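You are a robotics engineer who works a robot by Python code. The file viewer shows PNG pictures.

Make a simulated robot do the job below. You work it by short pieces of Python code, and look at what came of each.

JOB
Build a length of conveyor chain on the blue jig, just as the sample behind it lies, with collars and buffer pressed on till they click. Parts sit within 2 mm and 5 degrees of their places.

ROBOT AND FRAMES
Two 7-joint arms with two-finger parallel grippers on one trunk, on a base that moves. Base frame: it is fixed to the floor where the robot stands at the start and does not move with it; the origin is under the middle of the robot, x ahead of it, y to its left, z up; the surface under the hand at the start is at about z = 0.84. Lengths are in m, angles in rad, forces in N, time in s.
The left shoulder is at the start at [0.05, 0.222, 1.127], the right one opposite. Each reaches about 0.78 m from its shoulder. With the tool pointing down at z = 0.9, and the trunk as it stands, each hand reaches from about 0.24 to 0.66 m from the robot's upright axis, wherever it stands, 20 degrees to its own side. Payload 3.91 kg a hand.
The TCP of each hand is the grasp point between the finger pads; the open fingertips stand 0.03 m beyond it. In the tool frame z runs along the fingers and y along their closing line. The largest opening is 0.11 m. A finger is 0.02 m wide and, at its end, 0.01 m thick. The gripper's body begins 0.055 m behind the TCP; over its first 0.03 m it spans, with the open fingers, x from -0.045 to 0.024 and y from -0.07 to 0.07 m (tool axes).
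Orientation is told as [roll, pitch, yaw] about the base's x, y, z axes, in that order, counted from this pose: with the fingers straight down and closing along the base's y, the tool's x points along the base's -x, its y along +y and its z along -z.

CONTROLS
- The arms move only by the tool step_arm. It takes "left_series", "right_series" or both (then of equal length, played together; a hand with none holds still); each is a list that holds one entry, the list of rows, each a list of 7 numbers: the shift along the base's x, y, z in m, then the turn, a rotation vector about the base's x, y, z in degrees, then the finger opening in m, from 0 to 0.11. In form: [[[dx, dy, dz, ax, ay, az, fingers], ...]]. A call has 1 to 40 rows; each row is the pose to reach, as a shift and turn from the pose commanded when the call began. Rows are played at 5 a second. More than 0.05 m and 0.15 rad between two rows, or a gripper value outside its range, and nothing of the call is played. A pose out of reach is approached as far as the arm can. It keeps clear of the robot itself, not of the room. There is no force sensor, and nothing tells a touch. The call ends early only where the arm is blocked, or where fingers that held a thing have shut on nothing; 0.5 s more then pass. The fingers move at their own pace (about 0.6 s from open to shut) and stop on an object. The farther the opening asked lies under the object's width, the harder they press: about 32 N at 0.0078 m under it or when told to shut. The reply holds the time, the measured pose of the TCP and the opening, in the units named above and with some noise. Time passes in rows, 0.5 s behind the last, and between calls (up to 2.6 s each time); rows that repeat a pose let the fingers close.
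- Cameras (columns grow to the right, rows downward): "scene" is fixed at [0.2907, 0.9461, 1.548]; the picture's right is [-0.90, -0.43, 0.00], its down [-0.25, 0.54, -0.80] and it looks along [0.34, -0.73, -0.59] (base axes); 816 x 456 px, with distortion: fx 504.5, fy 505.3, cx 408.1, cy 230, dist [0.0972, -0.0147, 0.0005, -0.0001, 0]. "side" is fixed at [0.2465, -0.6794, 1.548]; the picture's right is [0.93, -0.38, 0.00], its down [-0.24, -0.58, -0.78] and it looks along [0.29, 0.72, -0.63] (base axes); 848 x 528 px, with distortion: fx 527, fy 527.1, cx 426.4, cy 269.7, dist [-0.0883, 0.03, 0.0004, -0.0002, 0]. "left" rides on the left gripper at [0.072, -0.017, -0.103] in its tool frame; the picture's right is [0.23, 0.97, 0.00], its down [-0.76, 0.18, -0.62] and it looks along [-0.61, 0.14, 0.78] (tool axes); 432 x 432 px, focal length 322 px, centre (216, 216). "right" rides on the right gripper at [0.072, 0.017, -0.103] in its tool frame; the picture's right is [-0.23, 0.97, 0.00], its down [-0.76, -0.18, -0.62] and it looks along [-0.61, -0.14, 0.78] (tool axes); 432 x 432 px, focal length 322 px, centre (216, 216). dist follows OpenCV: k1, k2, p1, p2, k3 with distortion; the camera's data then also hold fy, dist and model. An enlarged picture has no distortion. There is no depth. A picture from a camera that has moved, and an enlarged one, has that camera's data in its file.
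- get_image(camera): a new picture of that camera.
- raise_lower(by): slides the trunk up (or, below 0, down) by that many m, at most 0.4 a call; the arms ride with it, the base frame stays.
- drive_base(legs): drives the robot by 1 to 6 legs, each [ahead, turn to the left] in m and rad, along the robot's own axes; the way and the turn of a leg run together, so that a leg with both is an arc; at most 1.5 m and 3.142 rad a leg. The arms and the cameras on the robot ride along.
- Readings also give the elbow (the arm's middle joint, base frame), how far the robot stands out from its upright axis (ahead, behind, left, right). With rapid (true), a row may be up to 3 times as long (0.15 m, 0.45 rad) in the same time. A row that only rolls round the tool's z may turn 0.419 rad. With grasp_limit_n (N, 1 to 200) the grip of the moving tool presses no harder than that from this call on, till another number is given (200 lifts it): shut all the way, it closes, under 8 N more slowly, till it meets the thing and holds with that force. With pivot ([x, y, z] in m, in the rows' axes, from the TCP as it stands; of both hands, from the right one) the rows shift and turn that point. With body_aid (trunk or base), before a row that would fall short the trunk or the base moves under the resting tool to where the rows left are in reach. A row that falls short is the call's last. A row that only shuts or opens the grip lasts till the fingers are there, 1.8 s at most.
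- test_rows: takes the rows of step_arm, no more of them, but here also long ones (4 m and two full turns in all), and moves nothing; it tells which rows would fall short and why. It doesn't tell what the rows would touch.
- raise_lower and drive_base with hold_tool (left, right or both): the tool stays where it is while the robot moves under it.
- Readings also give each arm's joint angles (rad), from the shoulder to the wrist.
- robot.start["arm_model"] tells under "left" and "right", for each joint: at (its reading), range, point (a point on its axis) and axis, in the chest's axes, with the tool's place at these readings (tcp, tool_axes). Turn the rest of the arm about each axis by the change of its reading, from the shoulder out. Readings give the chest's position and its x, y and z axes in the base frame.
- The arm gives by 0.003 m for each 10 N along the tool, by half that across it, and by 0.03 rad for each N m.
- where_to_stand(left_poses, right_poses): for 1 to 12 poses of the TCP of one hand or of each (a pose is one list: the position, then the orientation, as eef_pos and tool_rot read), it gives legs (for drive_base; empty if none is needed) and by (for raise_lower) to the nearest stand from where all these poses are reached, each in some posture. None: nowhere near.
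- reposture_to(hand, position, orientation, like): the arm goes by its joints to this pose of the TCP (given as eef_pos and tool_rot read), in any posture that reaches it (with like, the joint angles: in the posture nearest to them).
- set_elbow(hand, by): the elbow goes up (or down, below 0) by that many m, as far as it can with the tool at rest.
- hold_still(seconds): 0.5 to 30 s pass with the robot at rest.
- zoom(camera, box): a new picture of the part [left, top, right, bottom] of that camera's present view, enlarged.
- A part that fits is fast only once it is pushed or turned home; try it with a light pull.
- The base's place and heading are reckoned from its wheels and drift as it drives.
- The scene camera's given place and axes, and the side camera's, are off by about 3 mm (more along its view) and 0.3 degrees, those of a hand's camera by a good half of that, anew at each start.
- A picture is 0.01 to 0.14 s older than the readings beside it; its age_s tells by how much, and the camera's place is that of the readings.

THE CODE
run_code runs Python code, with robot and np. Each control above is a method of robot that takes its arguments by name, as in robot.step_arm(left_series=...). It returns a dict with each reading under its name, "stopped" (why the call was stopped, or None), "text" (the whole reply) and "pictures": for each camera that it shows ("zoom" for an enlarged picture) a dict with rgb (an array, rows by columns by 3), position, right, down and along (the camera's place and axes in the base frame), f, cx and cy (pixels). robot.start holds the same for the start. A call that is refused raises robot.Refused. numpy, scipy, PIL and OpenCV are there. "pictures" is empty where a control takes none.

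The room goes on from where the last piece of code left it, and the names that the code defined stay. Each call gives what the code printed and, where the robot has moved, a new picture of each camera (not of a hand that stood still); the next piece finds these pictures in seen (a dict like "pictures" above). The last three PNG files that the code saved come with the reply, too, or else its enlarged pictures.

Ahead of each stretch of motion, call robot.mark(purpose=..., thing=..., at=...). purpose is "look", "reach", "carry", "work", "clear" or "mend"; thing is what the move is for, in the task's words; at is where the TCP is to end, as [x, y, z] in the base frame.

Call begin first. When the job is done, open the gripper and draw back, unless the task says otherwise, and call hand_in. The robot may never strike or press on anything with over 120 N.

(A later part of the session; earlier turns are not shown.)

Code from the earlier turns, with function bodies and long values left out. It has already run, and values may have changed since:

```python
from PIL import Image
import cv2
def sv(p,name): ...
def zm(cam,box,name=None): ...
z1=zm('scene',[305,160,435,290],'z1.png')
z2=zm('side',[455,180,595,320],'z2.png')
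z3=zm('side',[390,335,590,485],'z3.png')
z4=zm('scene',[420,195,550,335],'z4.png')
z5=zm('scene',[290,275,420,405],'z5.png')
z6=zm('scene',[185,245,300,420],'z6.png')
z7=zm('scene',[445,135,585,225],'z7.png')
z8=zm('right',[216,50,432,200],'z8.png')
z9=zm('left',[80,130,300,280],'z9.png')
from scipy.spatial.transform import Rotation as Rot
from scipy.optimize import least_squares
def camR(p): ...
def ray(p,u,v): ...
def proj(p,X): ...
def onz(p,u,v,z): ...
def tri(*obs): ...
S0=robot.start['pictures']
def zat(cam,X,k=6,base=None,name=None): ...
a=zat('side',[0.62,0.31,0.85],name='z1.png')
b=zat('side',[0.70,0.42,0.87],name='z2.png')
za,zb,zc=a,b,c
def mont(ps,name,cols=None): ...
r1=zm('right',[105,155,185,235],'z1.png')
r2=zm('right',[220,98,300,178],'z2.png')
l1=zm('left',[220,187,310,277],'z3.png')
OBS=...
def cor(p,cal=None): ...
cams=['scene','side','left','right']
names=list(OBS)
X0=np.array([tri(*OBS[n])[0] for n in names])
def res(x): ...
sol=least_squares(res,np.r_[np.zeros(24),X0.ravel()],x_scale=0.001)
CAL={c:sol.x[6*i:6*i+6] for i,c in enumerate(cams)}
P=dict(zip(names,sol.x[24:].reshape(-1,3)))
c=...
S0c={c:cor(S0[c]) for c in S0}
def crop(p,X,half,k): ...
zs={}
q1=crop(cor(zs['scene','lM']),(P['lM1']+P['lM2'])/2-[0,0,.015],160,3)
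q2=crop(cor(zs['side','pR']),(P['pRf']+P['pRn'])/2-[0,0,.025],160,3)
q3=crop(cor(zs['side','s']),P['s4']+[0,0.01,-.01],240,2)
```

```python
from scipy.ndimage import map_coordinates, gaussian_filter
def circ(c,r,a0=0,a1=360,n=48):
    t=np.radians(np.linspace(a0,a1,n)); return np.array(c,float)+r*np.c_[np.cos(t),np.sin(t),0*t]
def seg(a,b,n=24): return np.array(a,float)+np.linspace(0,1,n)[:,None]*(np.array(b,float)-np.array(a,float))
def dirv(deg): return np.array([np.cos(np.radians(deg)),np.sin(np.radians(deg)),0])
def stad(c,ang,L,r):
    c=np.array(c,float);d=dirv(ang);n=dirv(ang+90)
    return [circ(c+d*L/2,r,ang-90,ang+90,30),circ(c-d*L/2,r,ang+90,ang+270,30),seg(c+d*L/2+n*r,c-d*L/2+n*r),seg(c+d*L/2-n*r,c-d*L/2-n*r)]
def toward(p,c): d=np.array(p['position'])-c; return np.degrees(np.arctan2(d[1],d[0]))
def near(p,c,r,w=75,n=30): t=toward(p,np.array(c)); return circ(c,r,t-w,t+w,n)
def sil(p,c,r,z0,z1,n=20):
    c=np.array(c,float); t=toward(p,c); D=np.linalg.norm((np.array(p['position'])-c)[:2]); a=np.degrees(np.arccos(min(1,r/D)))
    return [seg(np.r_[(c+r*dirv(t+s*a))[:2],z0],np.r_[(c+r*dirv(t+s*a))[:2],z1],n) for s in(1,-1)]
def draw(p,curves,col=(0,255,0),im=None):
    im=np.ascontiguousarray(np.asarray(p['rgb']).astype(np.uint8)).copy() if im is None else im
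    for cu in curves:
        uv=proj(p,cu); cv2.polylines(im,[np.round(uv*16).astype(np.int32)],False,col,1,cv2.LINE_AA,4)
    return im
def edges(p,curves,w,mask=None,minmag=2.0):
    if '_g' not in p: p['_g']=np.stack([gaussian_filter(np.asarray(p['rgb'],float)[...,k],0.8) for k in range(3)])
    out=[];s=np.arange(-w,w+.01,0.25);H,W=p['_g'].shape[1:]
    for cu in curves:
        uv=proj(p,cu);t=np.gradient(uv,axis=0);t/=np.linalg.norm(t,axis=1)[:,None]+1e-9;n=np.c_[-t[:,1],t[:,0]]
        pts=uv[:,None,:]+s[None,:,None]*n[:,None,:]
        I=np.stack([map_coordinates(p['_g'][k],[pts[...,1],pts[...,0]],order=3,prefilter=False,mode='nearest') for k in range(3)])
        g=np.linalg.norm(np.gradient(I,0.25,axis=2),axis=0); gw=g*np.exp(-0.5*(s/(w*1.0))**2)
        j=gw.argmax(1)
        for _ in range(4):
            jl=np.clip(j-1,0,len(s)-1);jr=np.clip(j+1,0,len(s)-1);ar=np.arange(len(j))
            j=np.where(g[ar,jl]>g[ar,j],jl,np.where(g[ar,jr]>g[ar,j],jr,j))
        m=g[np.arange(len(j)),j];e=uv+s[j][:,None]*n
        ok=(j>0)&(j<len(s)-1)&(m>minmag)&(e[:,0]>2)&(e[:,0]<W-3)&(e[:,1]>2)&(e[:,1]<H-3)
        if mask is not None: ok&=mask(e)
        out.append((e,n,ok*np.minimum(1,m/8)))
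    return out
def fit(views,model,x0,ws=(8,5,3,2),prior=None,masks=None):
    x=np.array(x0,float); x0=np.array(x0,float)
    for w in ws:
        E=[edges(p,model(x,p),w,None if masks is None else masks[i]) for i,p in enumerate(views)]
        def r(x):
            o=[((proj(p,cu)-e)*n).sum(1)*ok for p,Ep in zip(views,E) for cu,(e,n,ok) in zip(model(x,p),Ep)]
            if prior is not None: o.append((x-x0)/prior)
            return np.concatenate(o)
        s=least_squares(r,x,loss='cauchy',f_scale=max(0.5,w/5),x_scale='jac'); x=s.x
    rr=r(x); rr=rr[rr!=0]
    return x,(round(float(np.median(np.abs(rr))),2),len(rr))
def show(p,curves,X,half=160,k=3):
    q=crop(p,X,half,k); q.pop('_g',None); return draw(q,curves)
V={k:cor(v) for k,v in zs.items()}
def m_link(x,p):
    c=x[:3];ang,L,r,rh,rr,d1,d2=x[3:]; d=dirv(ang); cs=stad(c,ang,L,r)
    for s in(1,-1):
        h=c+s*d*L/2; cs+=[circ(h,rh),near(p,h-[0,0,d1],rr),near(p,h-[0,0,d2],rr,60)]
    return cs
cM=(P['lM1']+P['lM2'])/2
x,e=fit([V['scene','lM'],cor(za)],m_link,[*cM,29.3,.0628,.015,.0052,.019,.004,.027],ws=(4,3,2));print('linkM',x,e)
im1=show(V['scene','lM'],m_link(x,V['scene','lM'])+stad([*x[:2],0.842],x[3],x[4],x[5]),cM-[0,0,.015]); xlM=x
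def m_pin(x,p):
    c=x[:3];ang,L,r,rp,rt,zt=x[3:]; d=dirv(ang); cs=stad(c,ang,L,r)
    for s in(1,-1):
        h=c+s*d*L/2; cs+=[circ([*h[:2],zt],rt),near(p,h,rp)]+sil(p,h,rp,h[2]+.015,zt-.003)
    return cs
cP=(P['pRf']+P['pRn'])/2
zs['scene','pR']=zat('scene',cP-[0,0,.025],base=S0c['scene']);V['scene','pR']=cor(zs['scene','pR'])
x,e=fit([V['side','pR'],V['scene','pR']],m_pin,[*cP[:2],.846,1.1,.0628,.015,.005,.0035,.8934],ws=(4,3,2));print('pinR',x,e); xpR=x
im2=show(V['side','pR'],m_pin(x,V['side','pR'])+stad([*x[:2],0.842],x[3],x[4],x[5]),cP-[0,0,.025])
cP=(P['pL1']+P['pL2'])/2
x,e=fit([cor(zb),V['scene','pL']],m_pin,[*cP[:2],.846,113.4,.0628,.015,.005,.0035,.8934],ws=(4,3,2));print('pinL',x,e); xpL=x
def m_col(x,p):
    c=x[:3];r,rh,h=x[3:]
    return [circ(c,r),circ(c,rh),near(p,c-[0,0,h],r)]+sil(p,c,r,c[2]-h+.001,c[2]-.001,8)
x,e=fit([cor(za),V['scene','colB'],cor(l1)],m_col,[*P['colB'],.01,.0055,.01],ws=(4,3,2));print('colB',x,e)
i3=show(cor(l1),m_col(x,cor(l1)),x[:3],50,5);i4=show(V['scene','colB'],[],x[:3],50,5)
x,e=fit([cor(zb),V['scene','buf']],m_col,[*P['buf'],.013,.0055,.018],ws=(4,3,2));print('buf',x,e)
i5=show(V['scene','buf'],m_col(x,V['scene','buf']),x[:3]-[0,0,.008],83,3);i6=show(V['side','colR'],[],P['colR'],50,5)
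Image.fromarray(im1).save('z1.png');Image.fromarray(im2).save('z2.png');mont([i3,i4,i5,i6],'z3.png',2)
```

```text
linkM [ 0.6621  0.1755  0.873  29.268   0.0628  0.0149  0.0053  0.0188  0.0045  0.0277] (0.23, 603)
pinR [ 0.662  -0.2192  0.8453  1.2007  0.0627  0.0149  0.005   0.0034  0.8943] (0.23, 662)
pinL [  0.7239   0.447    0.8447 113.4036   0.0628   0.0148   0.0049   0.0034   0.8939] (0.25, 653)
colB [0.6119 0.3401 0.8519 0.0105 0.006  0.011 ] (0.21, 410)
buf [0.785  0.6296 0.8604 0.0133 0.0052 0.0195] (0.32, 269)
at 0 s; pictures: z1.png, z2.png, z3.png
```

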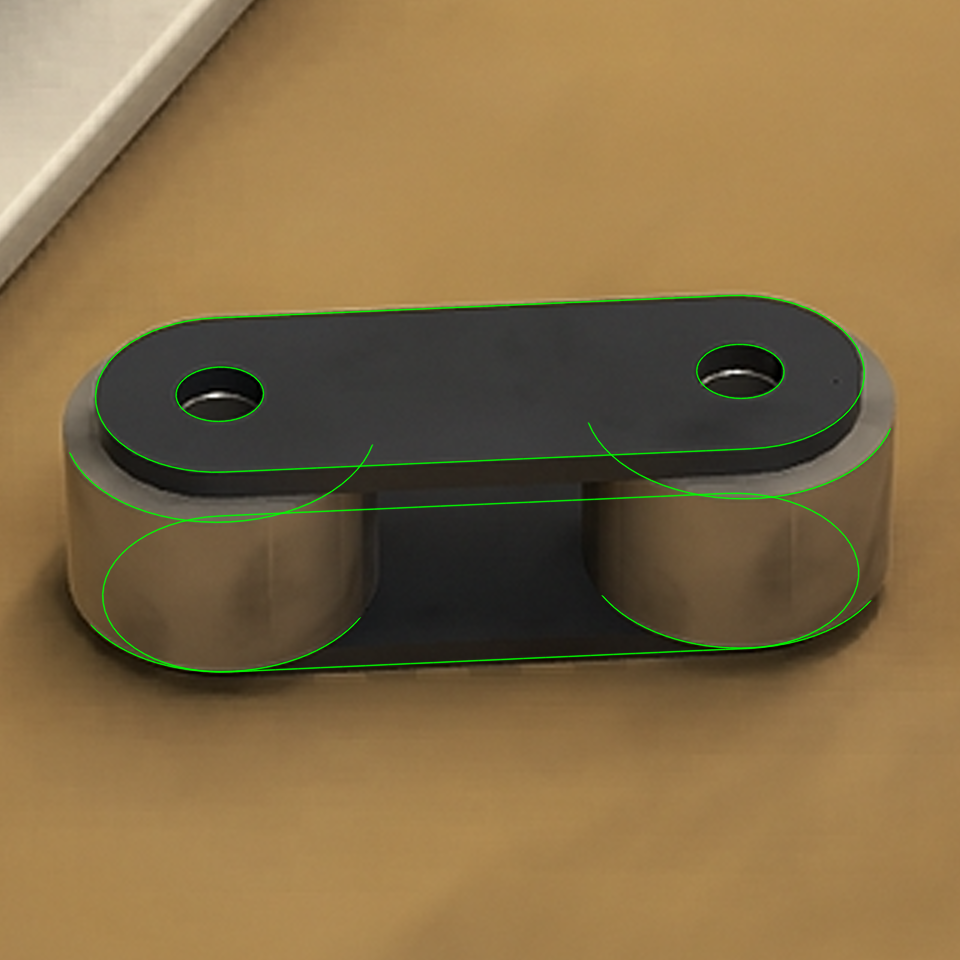

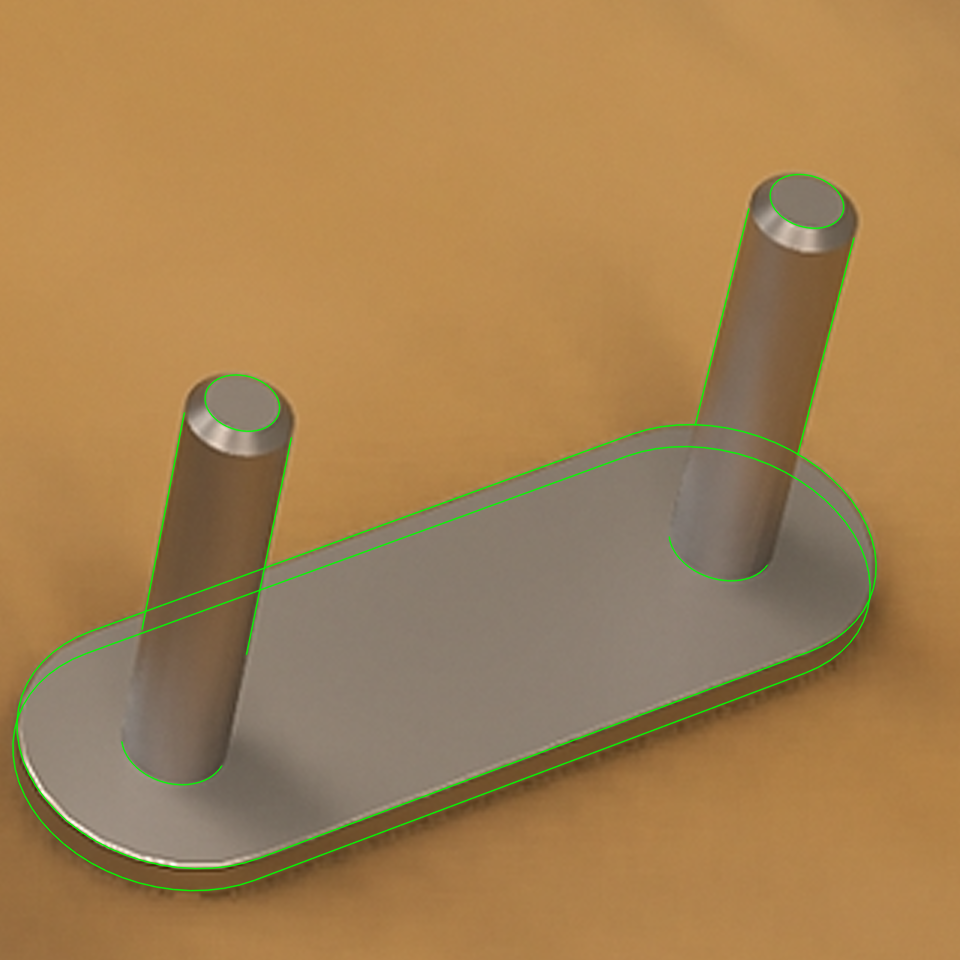

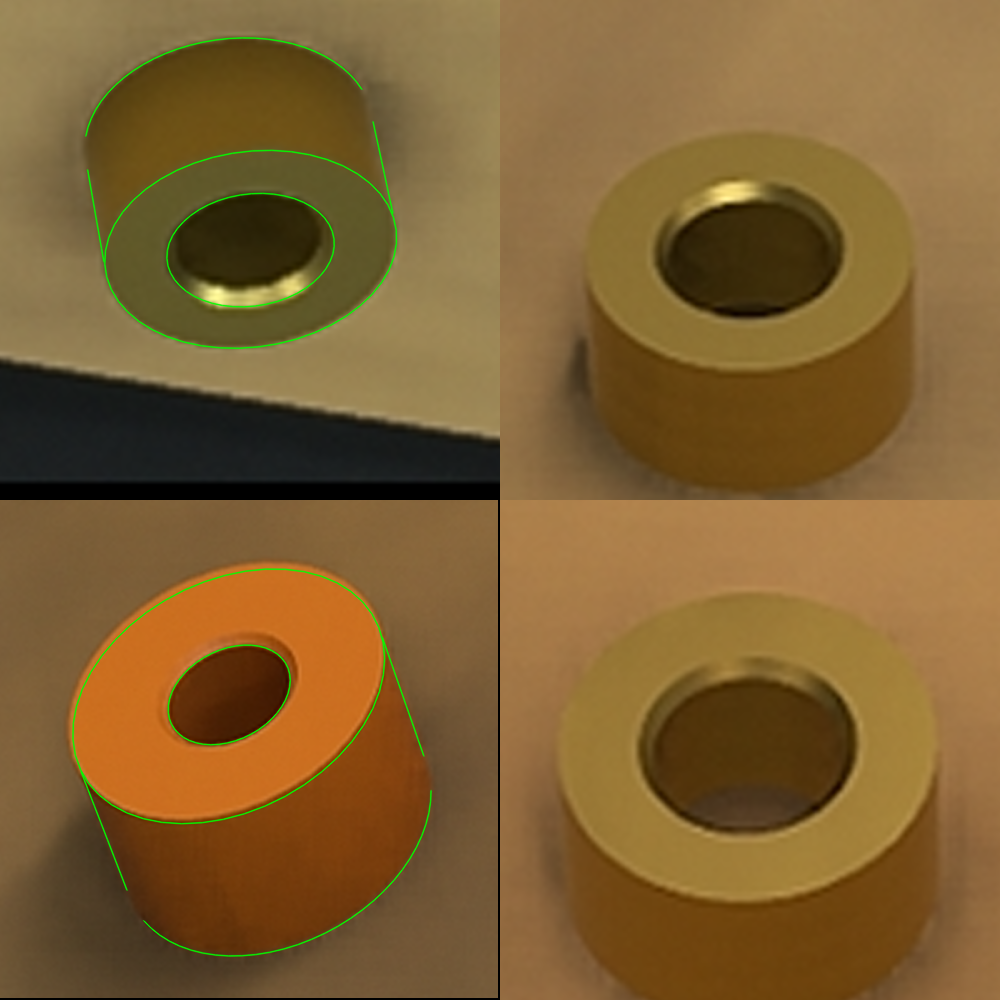

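```python
ZT=0.841
for n,(c,u,v) in dict(FL=('scene',97,376),FR=('scene',404,123),NR=('scene',609,162),N2=('scene',496,455),L2=('scene',257,455),FR2=('side',801,423),N3=('side',405,520),FL2=('side',494,139)).items(): print(n,onz(S0c[c],u,v,ZT))
c4=cor(z4)
for n,(u,v) in dict(a=(457,109),b=(499,120),c=(413,182),d=(456,194),e=(397,210),f=(441,223),g=(344,296),h=(390,311)).items(): print('pocket',n,onz(c4,u,v,0.8543))
print('plate',onz(cor(z5),416,321,.845),onz(cor(z5),526,373,.845))
print('colF',onz(cor(z6),454,40,.852))
print('sign',tri((cor(z1),268,103),(cor(z2),408,-30)),tri((S0c['scene'],329.5,186.5),(S0c['side'],522,172)),tri((S0c['scene'],378,150),(S0c['side'],573,217)))
for a_,b_ in [((333,235),(478,175)),((677,310),(125,275)),((686,289),(142,324))]: print('rail',tri((cor(z7),*a_),(cor(z3),*b_)))
for n,X in dict(colF=[0.94,0.325,0.87],lL=[0.9,0.447,0.885],buf=[.785,.63,.875],pL=[.724,.447,.875],colA=[.7,.32,.87],plate=[.583,.48,.87],lM=[.662,.175,.88]).items():
    r=robot.where_to_stand(left_poses=[X+[0,0,0]]); print(n,r['text'])
for n,X in dict(pR=[.662,-.219,.875],lR=[.612,-.347,.88]).items():
    r=robot.where_to_stand(right_poses=[X+[0,0,0]]); print(n,r['text'])
zm('scene',[480,160,816,456],'z1.png');zm('side',[0,250,420,528],'z2.png');sv(zs['scene','jL'],'z3.png')
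```

```text
FL [1.0051 0.6677 0.841 ]
FR [ 0.9858 -0.4548  0.841 ]
NR [ 0.34   -0.4569  0.841 ]
N2 [0.3596 0.5223 0.841 ]
L2 [0.6743 0.6703 0.841 ]
FR2 [ 0.9914 -0.4622  0.841 ]
N3 [ 0.3462 -0.357   0.841 ]
FL2 [1.0167 0.6539 0.841 ]
pocket a [ 0.5161 -0.0004  0.8543]
pocket b [ 0.4851 -0.0003  0.8543]
pocket c [0.5178 0.093  0.8543]
pocket d [0.4876 0.093  0.8543]
pocket e [0.5178 0.1258 0.8543]
pocket f [0.4874 0.1262 0.8543]
pocket g [0.5202 0.2193 0.8543]
pocket h [0.4899 0.2199 0.8543]
plate [0.6197 0.4774 0.845 ] [0.5571 0.4815 0.845 ]
colF [0.9451 0.3248 0.852 ]
sign (array([0.8335, 0.2044, 0.9905]), [1.46, 1.46]) (array([0.835 , 0.2003, 0.9931]), [3.94, 3.94]) (array([0.8298, 0.0035, 0.9915]), [1.09, 1.09])
rail (array([ 0.5822, -0.2113,  0.8493]), [0.25, 0.25])
rail (array([ 0.4017, -0.2046,  0.8551]), [0.12, 0.12])
rail (array([ 0.4011, -0.2302,  0.8528]), [0.72, 0.72])
colF legs: None
by: None
lL legs: [[0.0, 1.107], [0.3354, 0.0], [0.0, -2.154]]
by: 0.0
buf legs: [[0.0, 0.927], [0.375, 0.0], [0.0, -1.189]]
by: -0.2
pL legs: [[0.0, 0.588], [0.2704, 0.0], [0.0, -0.588]]
by: 0.0
colA legs: [[0.225, 0.0]]
by: 0.0
plate legs: [[0.15, 0.0]]
by: 0.0
lM legs: [[0.15, 0.0]]
by: 0.0
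pR legs: [[0.15, 0.0]]
by: 0.0
lR legs: [[0.15, 0.0]]
by: 0.0
at 0 s; pictures: scene, side, z1.png, z2.png, z3.png
```

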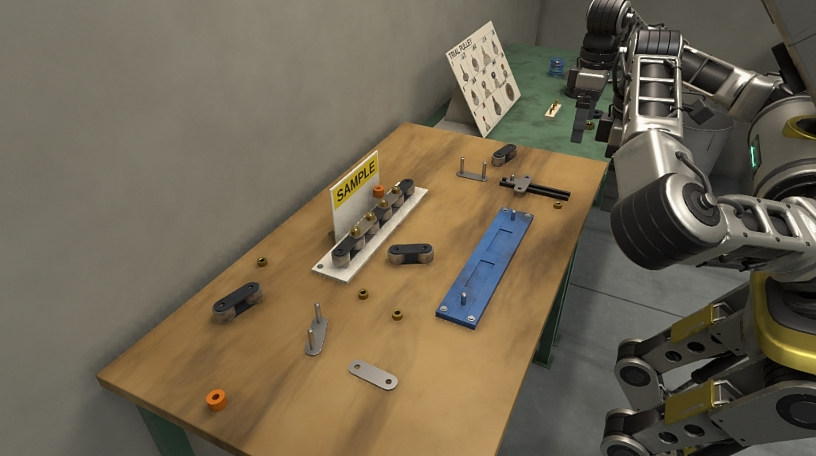

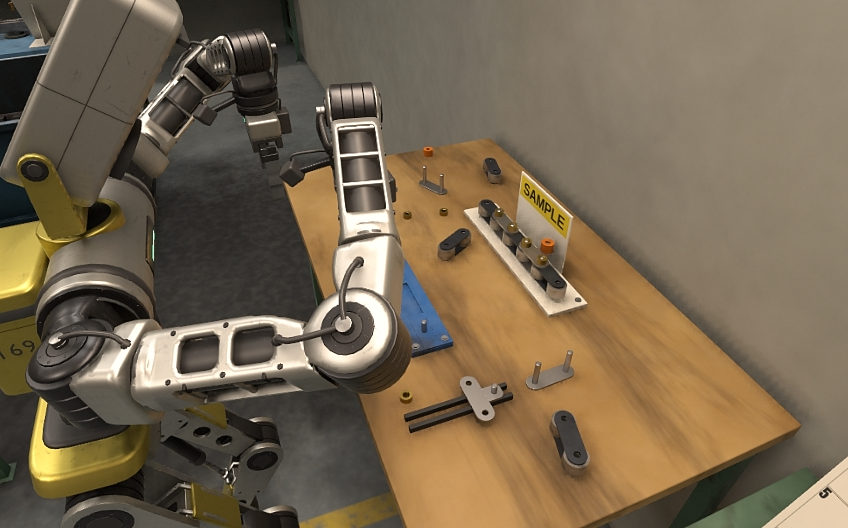

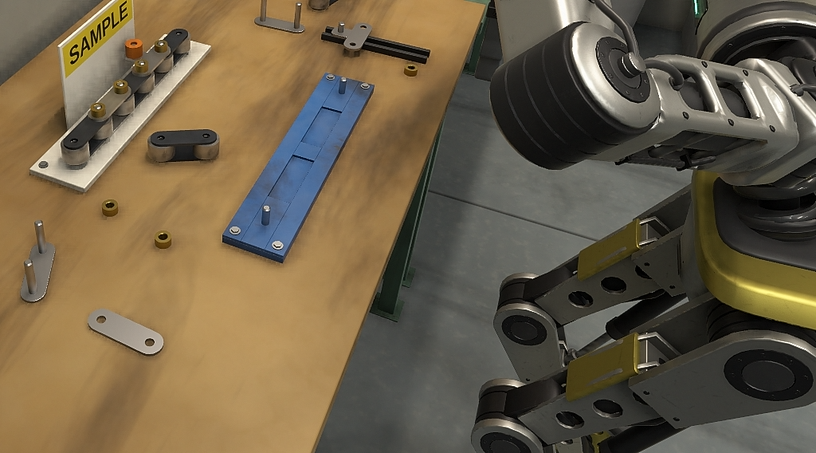

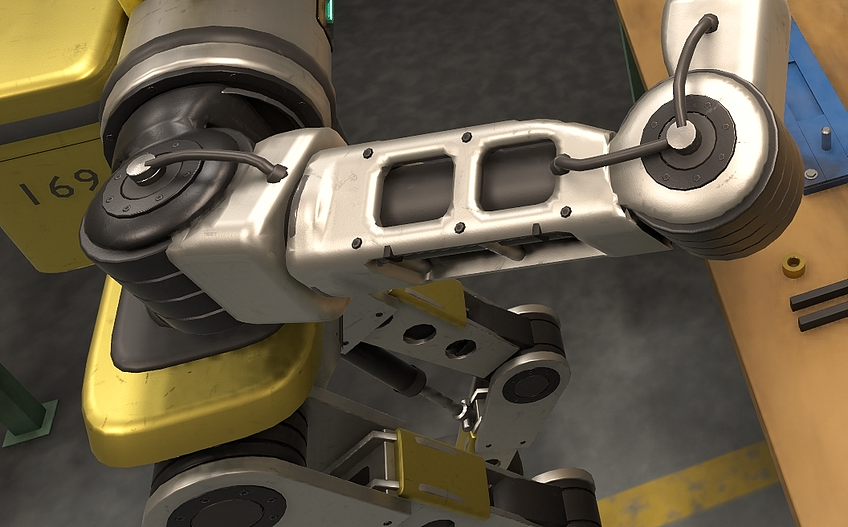

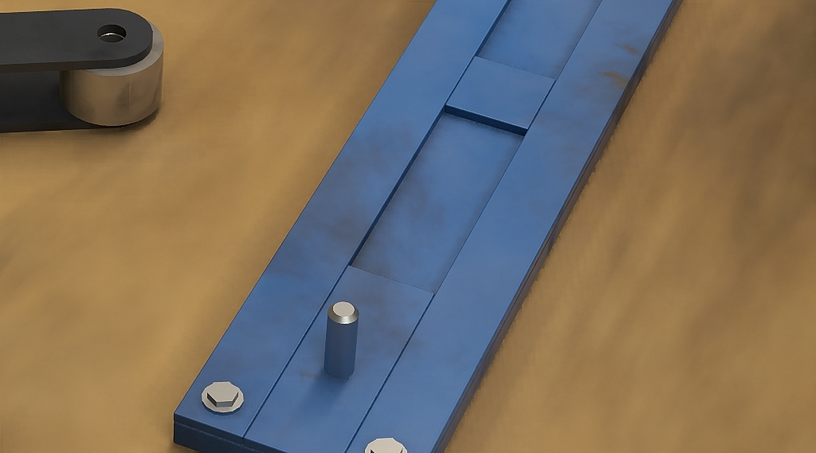

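```python
R0=np.diag([-1.,1,-1])
def Rtool(yaw,tilt=0): return (Rot.from_euler('z',yaw,degrees=True)*Rot.from_euler('y',-tilt,degrees=True)).as_matrix()@R0
def rpy(R): return Rot.from_matrix(R@R0.T).as_euler('xyz')
def Rof(r): return Rot.from_euler('xyz',r).as_matrix()@R0
def pose(X,yaw,tilt=0): return [float(v) for v in [*X,*rpy(Rtool(yaw,tilt))]]
def stand(r):
    if r['legs'] is None: return None
    x=y=h=0
    for a,t in r['legs']: x+=a*np.cos(h);y+=a*np.sin(h);h+=t
    return np.round([x,y,np.degrees(h),r['by']],3)
LA=[pose([.724,.447,.89],23),pose([.504,.173,.9],-1),pose([.662,.175,.872],29),pose([.503,.11,.886],-91),pose([.503,.11,.95],-91),pose([.612,.34,.872],0),pose([.5025,.079,.92],0)]
RA=[pose([.662,-.219,.89],91),pose([.502,.047,.9],-1),pose([.612,-.347,.872],74),pose([.501,-.015,.886],89),pose([.501,-.015,.95],89),pose([.521,-.219,.884],89),pose([.502,.047,.93],89),pose([.419,-.167,.872],89),pose([.501,.016,.92],89)]
print('A',stand(robot.where_to_stand(left_poses=LA,right_poses=RA)))
for t in (0,10,15,20,25,30,35):
    LB=[pose([.9,.447,.872],-105),pose([.505,.236,.886],-91),pose([.505,.236,.95],-91),pose([.588,.479,.872],-4),pose([.504,.173,.93],-91),pose([.945-.03*np.sin(np.radians(t)),.325,.872],0,t),pose([.504,.142,.92],-45,t),pose([.785,.63,.875],0),pose([.533,.047,.93],-45)]
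    print('B',t,stand(robot.where_to_stand(left_poses=LB)),stand(robot.where_to_stand(left_poses=LB[5:6])))
f1=zat('scene',[0.394,-0.087,1.11],base=S0c['scene'],name='z1.png')
f2=zat('side',[0.302,0.161,1.12],base=S0c['side'],name='z2.png')
f3=zm('right',[310,100,400,190]);f4=zm('right',[50,160,140,250]);f5=zm('left',[30,100,120,190]);f6=zm('left',[300,155,390,245])
for p in (f3,f4): p['cam']='right'
for p in (f5,f6): p['cam']='left'
mont([f3,f4,f5,f6],'z3.png',2)
```

```text
A [0.225 0.15  0.    0.1  ]
B 0 None None
B 10 [  0.15    0.375 -60.046   0.   ] [  0.15    0.225 -59.989   0.   ]
B 15 [  0.15    0.375 -60.046   0.   ] [  0.15    0.225 -59.989   0.   ]
B 20 [  0.15    0.375 -60.046   0.   ] [  0.15    0.225 -59.989  -0.1  ]
B 25 [  0.15    0.375 -60.046   0.   ] [  0.15    0.225 -59.989  -0.1  ]
B 30 [  0.15    0.375 -60.046   0.   ] [  0.15    0.225 -59.989  -0.1  ]
B 35 [  0.15    0.375 -60.046   0.   ] [  0.15    0.15  -60.046   0.   ]
at 0 s; pictures: scene, side, z1.png, z2.png, z3.png
```

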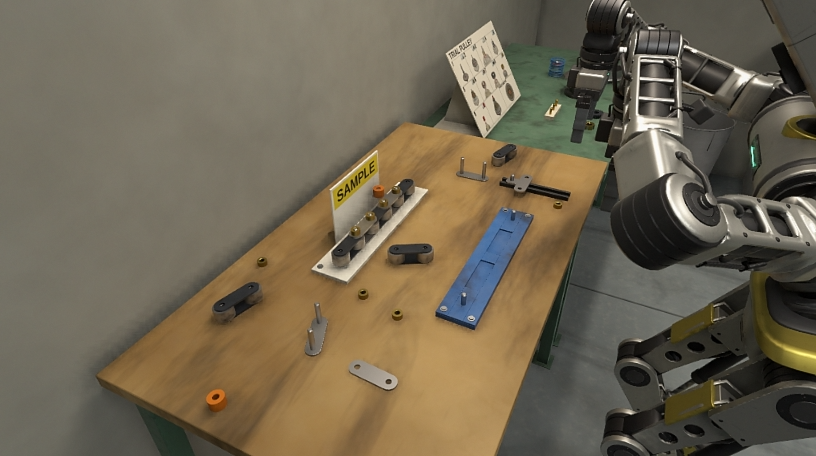

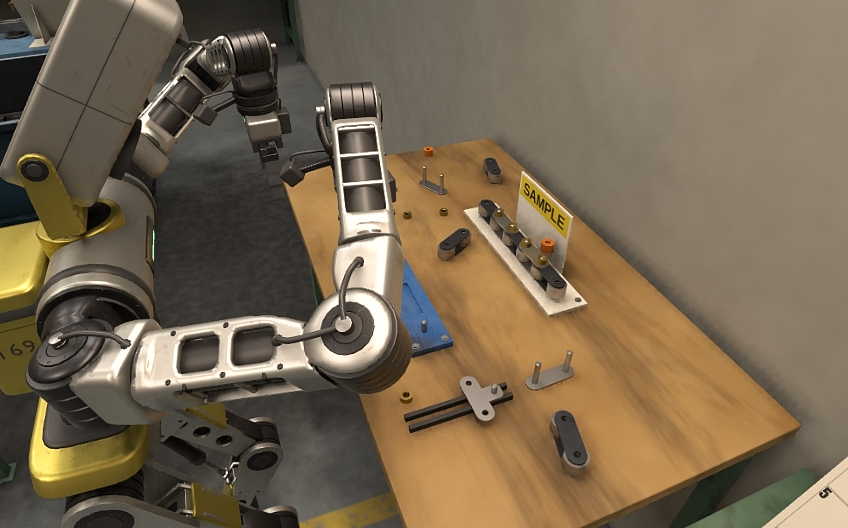

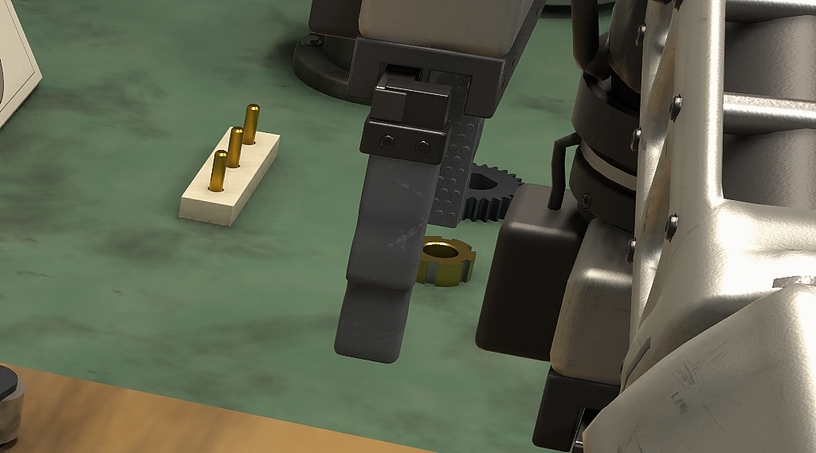

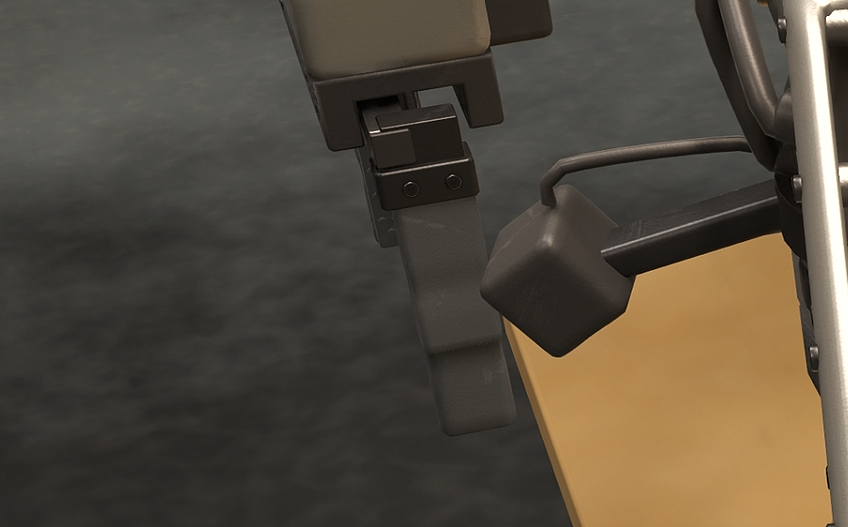

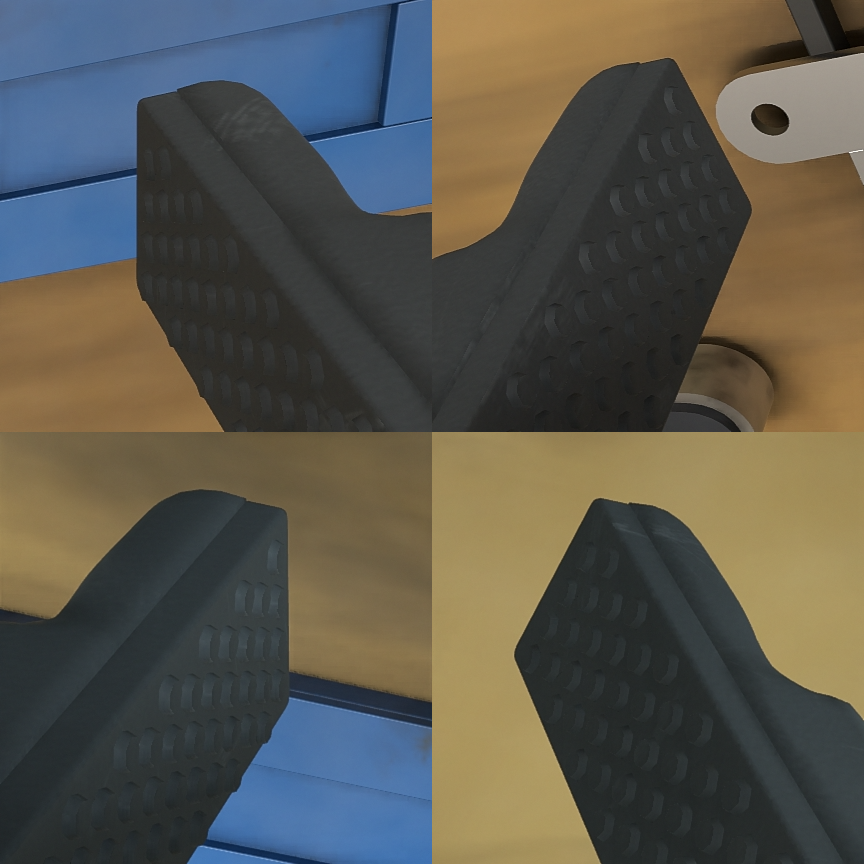

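```python
AM={h:{k:np.array(v,float) for k,v in robot.start['arm_model'][h].items()} for h in('left','right')}
def rv(a,t):
    a=a/np.linalg.norm(a);K=np.array([[0,-a[2],a[1]],[a[2],0,-a[0]],[-a[1],a[0],0]]);return np.eye(3)+np.sin(t)*K+(1-np.cos(t))*K@K
def fk(h,q):
    m=AM[h];R=np.eye(3);t=np.zeros(3);pts=[];ax=[]
    for i in range(7):
        pts.append(R@m['point'][i]+t);ax.append(R@m['axis'][i])
        Ri=rv(m['axis'][i],q[i]-m['at'][i]);t=R@(m['point'][i]-Ri@m['point'][i])+t;R=R@Ri
    return R@m['tcp']+t,R@m['tool_axes'].T,np.array(pts),np.array(ax)
def ik(h,X,R,st,q0=None,ez=None):
    Rb=Rot.from_euler('z',st[2],degrees=True).as_matrix();o=np.array([st[0],st[1],1.1272+st[3]])
    Xc=Rb.T@(np.array(X)-o);Rc=Rb.T@R;m=AM[h];q0=m['at'] if q0 is None else q0
    def r(q):
        p,Rr,pts,_=fk(h,q)
        return np.r_[(p-Xc)*100,Rot.from_matrix(Rr@Rc.T).as_rotvec()*20,(pts[3][2]-(0.03 if ez is None else ez))*1]
    s=least_squares(r,np.clip(q0,m['range'][:,0]+.01,m['range'][:,1]-.01),bounds=m['range'].T)
    p,_,pts,_=fk(h,s.x); return s.x,np.linalg.norm(s.fun[:6])*10,Rb@pts[3]+o
for st in [(0.2,0,0,0),(0.19,0.0,-10,0.05)]:
    print(st)
    for h,L in(('left',LA),('right',RA)):
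        for p in L:
            q,e,el=ik(h,p[:3],Rof(p[3:]),st);print(h[0],np.round(p[:3],3),round(np.degrees(p[5])),np.round(q,2),round(e,1),np.round(el,2))
for i,p in enumerate(LA): print('L',i,stand(robot.where_to_stand(left_poses=[LA[0],p])))
for i,p in enumerate(RA): print('R',i,stand(robot.where_to_stand(left_poses=[LA[0]],right_poses=[p])))
def toolpose(r,h): return np.array(r[h+'_eef_pos']),Rof(r[h+'_tool_rot'])
def padcurves(op,w=0.01,zt=0.03):
    cs=[]
    for s in(1,-1):
        y=s*op/2; cs+=[seg([-w+.001,y,zt],[w-.001,y,zt]),seg([-w,y,zt-.001],[-w,y,-.01]),seg([w,y,zt-.001],[w,y,-.01]),seg([w,y+s*.0005,zt],[w,y+s*.0035,zt],8)]
    return cs
ims=[]
for p in (f3,f4,f5,f6):
    t,R=toolpose(robot.start,p['cam']); ims.append(draw(p,[c@R.T+t for c in padcurves(.11)]))
    print(p['cam'],R.T@(p['position']-t),(camR(p)@R).ravel())
mont(ims,'z3.png',2)
```

```text
(0.2, 0, 0, 0)
l [0.724 0.447 0.89 ] 23 [ 1.78  0.9  -2.16  1.05  1.9  -1.28  0.46] 0.0 [0.45 0.45 1.16]
l [0.504 0.173 0.9  ] -1 [ 1.76  0.92 -1.93  2.36  1.5  -1.34  1.41] 0.0 [0.44 0.45 1.16]
l [0.662 0.175 0.872] 29 [ 1.73  0.66 -2.    1.68  1.66 -1.23  1.49] 0.0 [0.49 0.39 1.16]
l [0.503 0.11  0.886] -91 [ 1.72  0.65 -1.93  2.28  1.49 -1.29  0.03] 0.0 [0.5  0.39 1.16]
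l [0.503 0.11  0.95 ] -91 [ 1.7   0.7  -1.65  2.3   1.65 -1.51  0.  ] 0.0 [0.49 0.4  1.16]
l [0.612 0.34  0.872] 0 [ 1.88  1.15 -2.17  1.84  1.61 -1.23  0.65] 0.0 [0.38 0.49 1.16]
l [0.502 0.079 0.92 ] 0 [ 1.7   0.56 -1.76  2.24  1.58 -1.41  1.67] 0.0 [0.51 0.36 1.16]
r [ 0.662 -0.219  0.89 ] 91 [ 2.14  0.53 -2.57  2.06 -1.86  0.8  -3.  ] 87.3 [ 0.48 -0.36  1.25]
r [0.502 0.047 0.9  ] -1 [ 1.69  0.09 -1.79  1.91 -1.53  1.33 -1.32] 0.0 [ 0.55 -0.23  1.16]
r [ 0.612 -0.347  0.872] 74 [ 2.09  0.96 -2.57  2.12 -1.94  1.04 -3.  ] 87.6 [ 0.41 -0.46  1.2 ]
r [ 0.501 -0.015  0.886] 89 [ 1.69  0.29 -1.87  2.09 -1.6   1.29 -2.91] 0.0 [ 0.54 -0.29  1.16]
r [ 0.501 -0.015  0.95 ] 89 [ 1.68  0.33 -1.62  2.1  -1.49  1.51 -2.93] 0.0 [ 0.54 -0.3   1.16]
r [ 0.521 -0.219  0.884] 89 [ 2.2   0.7  -2.57  2.42 -1.81  0.93 -3.  ] 40.6 [ 0.45 -0.41  1.25]
r [0.502 0.047 0.93 ] 89 [ 1.68  0.11 -1.69  1.92 -1.5   1.44 -2.9 ] 0.0 [ 0.55 -0.24  1.16]
r [ 0.419 -0.167  0.872] 89 [ 1.84  0.78 -2.2   2.51 -1.74  1.17 -3.  ] 22.1 [ 0.47 -0.42  1.18]
r [0.501 0.016 0.92 ] 89 [ 1.68  0.21 -1.73  2.02 -1.53  1.4  -2.9 ] 0.0 [ 0.54 -0.27  1.16]
(0.19, 0.0, -10, 0.05)
l [0.724 0.447 0.89 ] 23 [ 1.88  1.1  -2.47  1.14  2.   -1.08  0.45] 0.0 [0.46 0.44 1.21]
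l [0.504 0.173 0.9  ] -1 [ 1.85  1.08 -2.28  2.42  1.3  -1.17  1.5 ] 0.0 [0.47 0.43 1.21]
l [0.662 0.175 0.872] 29 [ 1.77  0.84 -2.24  1.77  1.61 -1.04  1.56] 0.0 [0.52 0.38 1.21]
l [0.503 0.11  0.886] -91 [ 1.76  0.78 -2.21  2.34  1.3  -1.12  0.17] 0.0 [0.53 0.37 1.21]
l [0.503 0.11  0.95 ] -91 [ 1.75  0.89 -1.93  2.4   1.49 -1.34  0.09] 0.0 [0.51 0.39 1.21]
l [0.612 0.34  0.872] 0 [ 2.09  1.35 -2.57  1.89  1.52 -1.07  0.67] 0.0 [0.4  0.48 1.2 ]
l [0.502 0.079 0.92 ] 0 [ 1.73  0.72 -2.02  2.33  1.42 -1.24  1.78] 0.0 [0.54 0.35 1.21]
r [ 0.662 -0.219  0.89 ] 91 [ 1.98  0.26 -2.57  1.85 -1.92  0.61 -3.  ] 89.0 [ 0.46 -0.34  1.28]
r [0.502 0.047 0.9  ] -1 [ 1.7  -0.15 -1.97  1.7  -1.49  1.15 -1.5 ] 0.0 [ 0.5  -0.22  1.21]
r [ 0.612 -0.347  0.872] 74 [ 1.93  0.64 -2.57  1.9  -1.98  0.77 -3.  ] 81.7 [ 0.4  -0.44  1.25]
r [ 0.501 -0.015  0.886] 89 [ 1.76  0.   -2.08  1.89 -1.57  1.03 -3.  ] 7.8 [ 0.49 -0.26  1.22]
r [ 0.501 -0.015  0.95 ] 89 [ 1.7   0.11 -1.81  1.95 -1.57  1.33 -3.  ] 11.9 [ 0.49 -0.29  1.21]
r [ 0.521 -0.219  0.884] 89 [ 2.04  0.39 -2.57  2.2  -1.88  0.73 -3.  ] 40.2 [ 0.44 -0.37  1.29]
r [0.502 0.047 0.93 ] 89 [ 1.64 -0.09 -1.82  1.75 -1.57  1.31 -3.  ] 8.2 [ 0.5  -0.23  1.19]
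r [ 0.419 -0.167  0.872] 89 [ 1.75  0.56 -2.27  2.38 -1.93  1.06 -3.  ] 0.0 [ 0.43 -0.41  1.21]
r [0.501 0.016 0.92 ] 89 [ 1.69 -0.01 -1.89  1.84 -1.57  1.23 -3.  ] 8.2 [ 0.5  -0.26  1.2 ]
L 0 [0.225 0.15  0.    0.   ]
L 1 [0.225 0.15  0.    0.   ]
L 2 [0.225 0.15  0.    0.   ]
L 3 [0.225 0.15  0.    0.   ]
L 4 [0.225 0.15  0.    0.   ]
L 5 [0.225 0.15  0.    0.   ]
L 6 [0.225 0.15  0.    0.   ]
R 0 [0.225 0.15  0.    0.   ]
R 1 [0.225 0.15  0.    0.   ]
R 2 [0.225 0.15  0.    0.   ]
R 3 [0.225 0.15  0.    0.   ]
R 4 [0.225 0.15  0.    0.   ]
R 5 [0.225 0.15  0.    0.   ]
R 6 [0.225 0.15  0.    0.   ]
R 7 [0.225 0.225 0.    0.   ]
R 8 [0.225 0.15  0.    0.   ]
right [ 0.0717  0.0167 -0.1037] [-0.2271  0.9739 -0.002  -0.7616 -0.1788 -0.6229 -0.607  -0.1399  0.7823]
right [ 0.0717  0.0167 -0.1037] [-0.2271  0.9739 -0.002  -0.7616 -0.1788 -0.6229 -0.607  -0.1399  0.7823]
left [ 0.0728 -0.0174 -0.1036] [ 0.2257  0.9742 -0.0017 -0.7608  0.1752 -0.6249 -0.6085  0.1423  0.7807]
left [ 0.0728 -0.0174 -0.1036] [ 0.2257  0.9742 -0.0017 -0.7608  0.1752 -0.6249 -0.6085  0.1423  0.7807]
at 0 s; pictures: scene, side, z3.png
```

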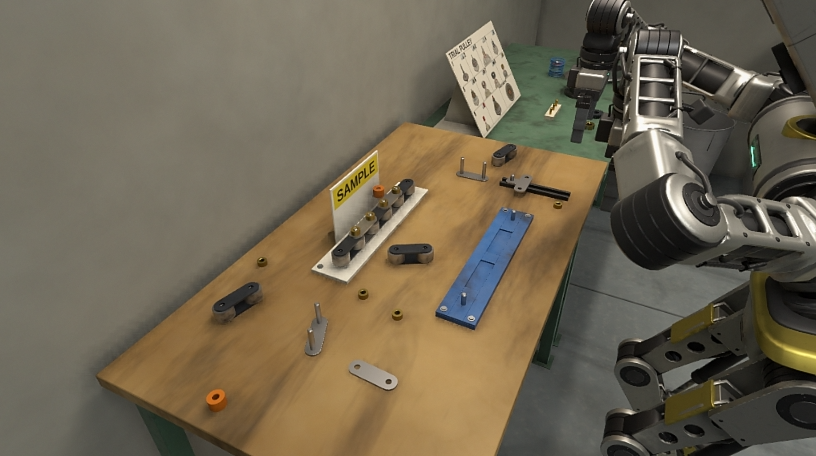

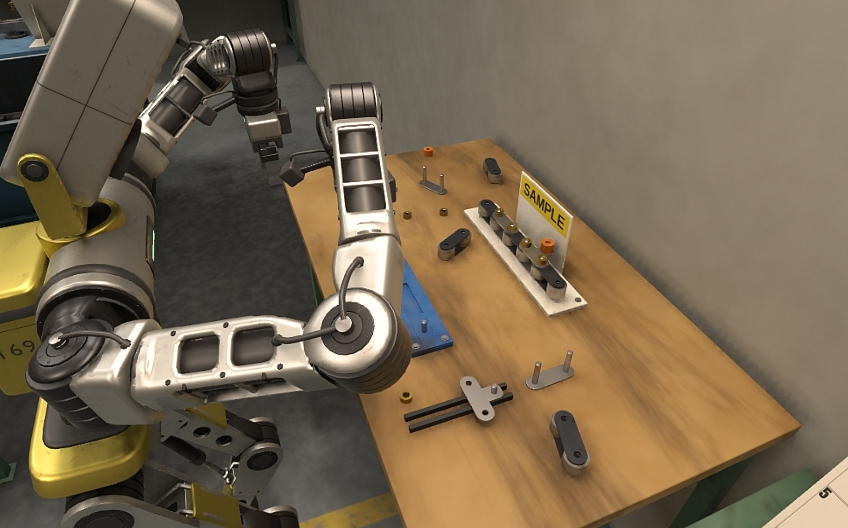

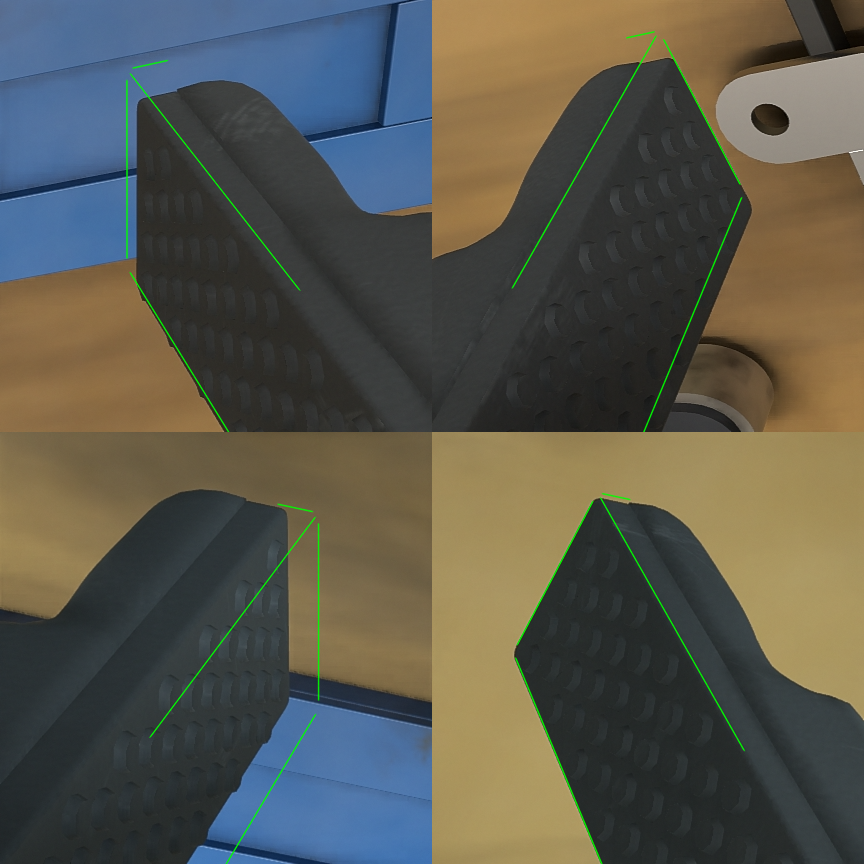

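```python
from scipy.spatial.transform import Slerp
def orth(R): u,s,vt=np.linalg.svd(R); return u@vt
CH=np.array([0,0,1.1272])
cmd={h:dict(p=AM[h]['tcp']+CH,R=orth(AM[h]['tool_axes'].T),g=0.11) for h in AM}
def row(h,p,R,g): return [float(v) for v in [*(np.array(p)-cmd[h]['p']),*np.degrees(Rot.from_matrix(R@cmd[h]['R'].T).as_rotvec()),g]]
def rel(st,p):
    Rb=Rot.from_euler('z',st[2],degrees=True).as_matrix(); return Rb.T@(np.array(p[:3])-[st[0],st[1],st[3]]),Rb.T@Rof(p[3:])
def tst(h,st,L):
    try:
        r=robot.test_rows(**{h+'_series':[[row(h,*rel(st,p),0.05) for p in L]]}); print(h,st,r['text'])
    except robot.Refused as e: print('refused',e)
RA=[pose([.662,-.219,.95],-89),pose([.662,-.219,.89],-89),pose([.502,.047,.9],-1),pose([.612,-.347,.872],-106),pose([.501,-.015,.95],-91),pose([.501,-.015,.886],-91),pose([.521,-.219,.884],-91),pose([.502,.047,.93],-91),pose([.419,-.167,.872],-91),pose([.501,.016,.92],-91)]
tst('left',(0.19,0,0,0),LA);tst('right',(0.19,0,0,0),RA)
LB=[pose([.8,.447,.98],-100),pose([.9,.447,.872],-105),pose([.505,.236,.95],-91),pose([.505,.236,.886],-91),pose([.588,.479,.872],-4),pose([.504,.173,.93],-91),pose([.94,.325,.872],-10,12),pose([.504,.142,.92],-60,12),pose([.785,.63,.875],-30),pose([.533,.047,.93],-1)]
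tst('left',(0.15,0.35,-60,0),LB)
for h in AM:
    p=S0[h];t,R=cmd[h]['p'],cmd[h]['R'];print(h,R.T@(p['position']-t),(camR(p)@R).ravel())
```

```text
left (0.19, 0, 0, 0) every row is in reach
right (0.19, 0, 0, 0) right hand would fall short: row 9 (row 9: joint 4 at its end (1 is at the shoulder); short by 0.037 m and 0.0 rad; another posture of the arm reaches the last pose; with body_aid the robot looks for a place from which the rows are in reach)
left (0.15, 0.35, -60, 0) left hand would fall short: row 5, 6 (row 5: joint 4 at its end (1 is at the shoulder); short by 0.228 m and 1.326 rad; another posture of the arm reaches the last pose; with body_aid the robot looks for a place from which the rows are in reach)
left [ 0.0724 -0.0164 -0.1027] [ 0.2265  0.974  -0.0001 -0.7612  0.1769 -0.6239 -0.6077  0.1414  0.7815]
right [ 0.0718  0.0169 -0.1039] [-0.2267  0.974   0.0001 -0.7621 -0.1773 -0.6227 -0.6065 -0.1413  0.7825]
at 0 s; pictures: scene, side
```

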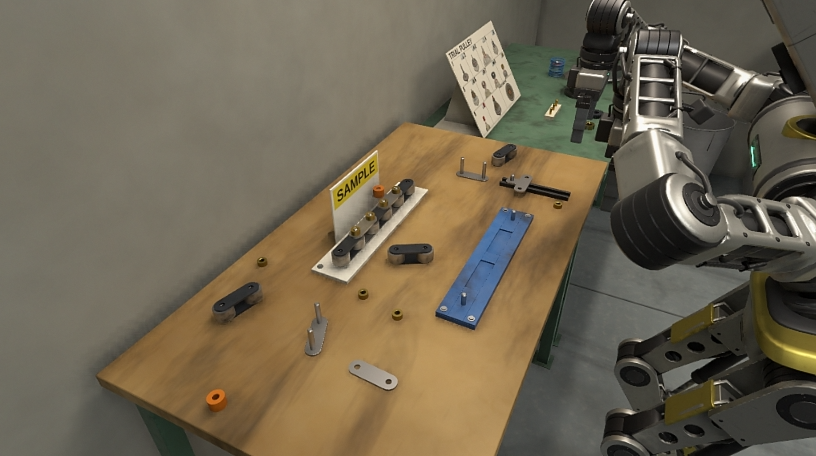

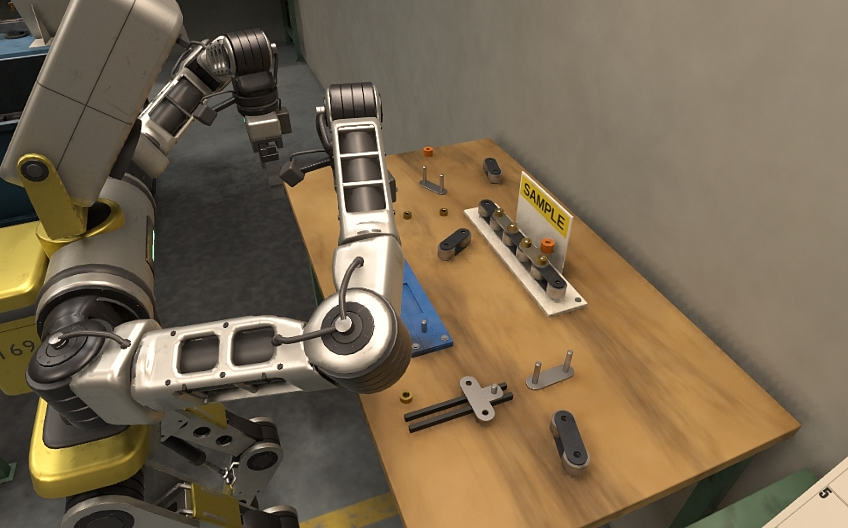

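```python
for st in [(0.175,0,0,0),(0.175,0,0,0.05),(0.19,0,0,0.05),(0.19,0,0,0.09),(0.18,0.03,0,0.0),(0.165,0,-6,0),(0.165,-0.01,-8,0.04)]:
    tst('left',st,LA);tst('right',st,RA)
for st in [(0.15,0.42,-60,0),(0.15,0.35,-45,0),(0.17,0.42,-45,0),(0.15,0.35,-60,0.08),(0.15,0.25,-60,0),(0.18,0.38,-40,0),(0.2,0.38,-30,0)]:
    tst('left',st,LB)
```

```text
left (0.175, 0, 0, 0) every row is in reach
right (0.175, 0, 0, 0) right hand would fall short: row 9 (row 9: joint 4 at its end (1 is at the shoulder); short by 0.013 m and 0.0 rad; another posture of the arm reaches the last pose; with body_aid the robot looks for a place from which the rows are in reach)
left (0.175, 0, 0, 0.05) every row is in reach
right (0.175, 0, 0, 0.05) every row is in reach
left (0.19, 0, 0, 0.05) every row is in reach
right (0.19, 0, 0, 0.05) every row is in reach
left (0.19, 0, 0, 0.09) every row is in reach
right (0.19, 0, 0, 0.09) every row is in reach
left (0.18, 0.03, 0, 0.0) every row is in reach
right (0.18, 0.03, 0, 0.0) right hand would fall short: row 9 (row 9: joint 4 at its end (1 is at the shoulder); short by 0.037 m and 0.0 rad; another posture of the arm reaches the last pose; with body_aid the robot looks for a place from which the rows are in reach)
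left (0.165, 0, -6, 0) every row is in reach
right (0.165, 0, -6, 0) right hand would fall short: row 3, 8 (row 3: the arm would meet the other arm; short by 0.016 m and 0.07 rad; another posture of the arm reaches the last pose; with body_aid the robot looks for a place from which the rows are in reach)
left (0.165, -0.01, -8, 0.04) every row is in reach
right (0.165, -0.01, -8, 0.04) right hand would fall short: row 8 (row 8: the arm would meet the other arm; short by 0.03 m and 0.0 rad; another posture of the arm reaches the last pose; with body_aid the robot looks for a place from which the rows are in reach)
left (0.15, 0.42, -60, 0) every row is in reach
left (0.15, 0.35, -45, 0) every row is in reach
left (0.17, 0.42, -45, 0) every row is in reach
left (0.15, 0.35, -60, 0.08) every row is in reach
left (0.15, 0.25, -60, 0) left hand would fall short: row 3, 4, 5, 6, 7, 8, 9 (row 3: joint 4 at its end (1 is at the shoulder); short by 0.089 m and 0.035 rad; another posture of the arm reaches the last pose; with body_aid the robot looks for a place from which the rows are in reach)
left (0.18, 0.38, -40, 0) every row is in reach
left (0.2, 0.38, -30, 0) left hand would fall short: row 6, 7, 8, 9, 10 (row 6: the arm would meet the other arm; short by 0.041 m and 0.192 rad; the last pose is in reach with the trunk moved by 0.05 m; with body_aid the robot looks for a place from which the rows are in reach)
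at 0 s; pictures: scene, side
```

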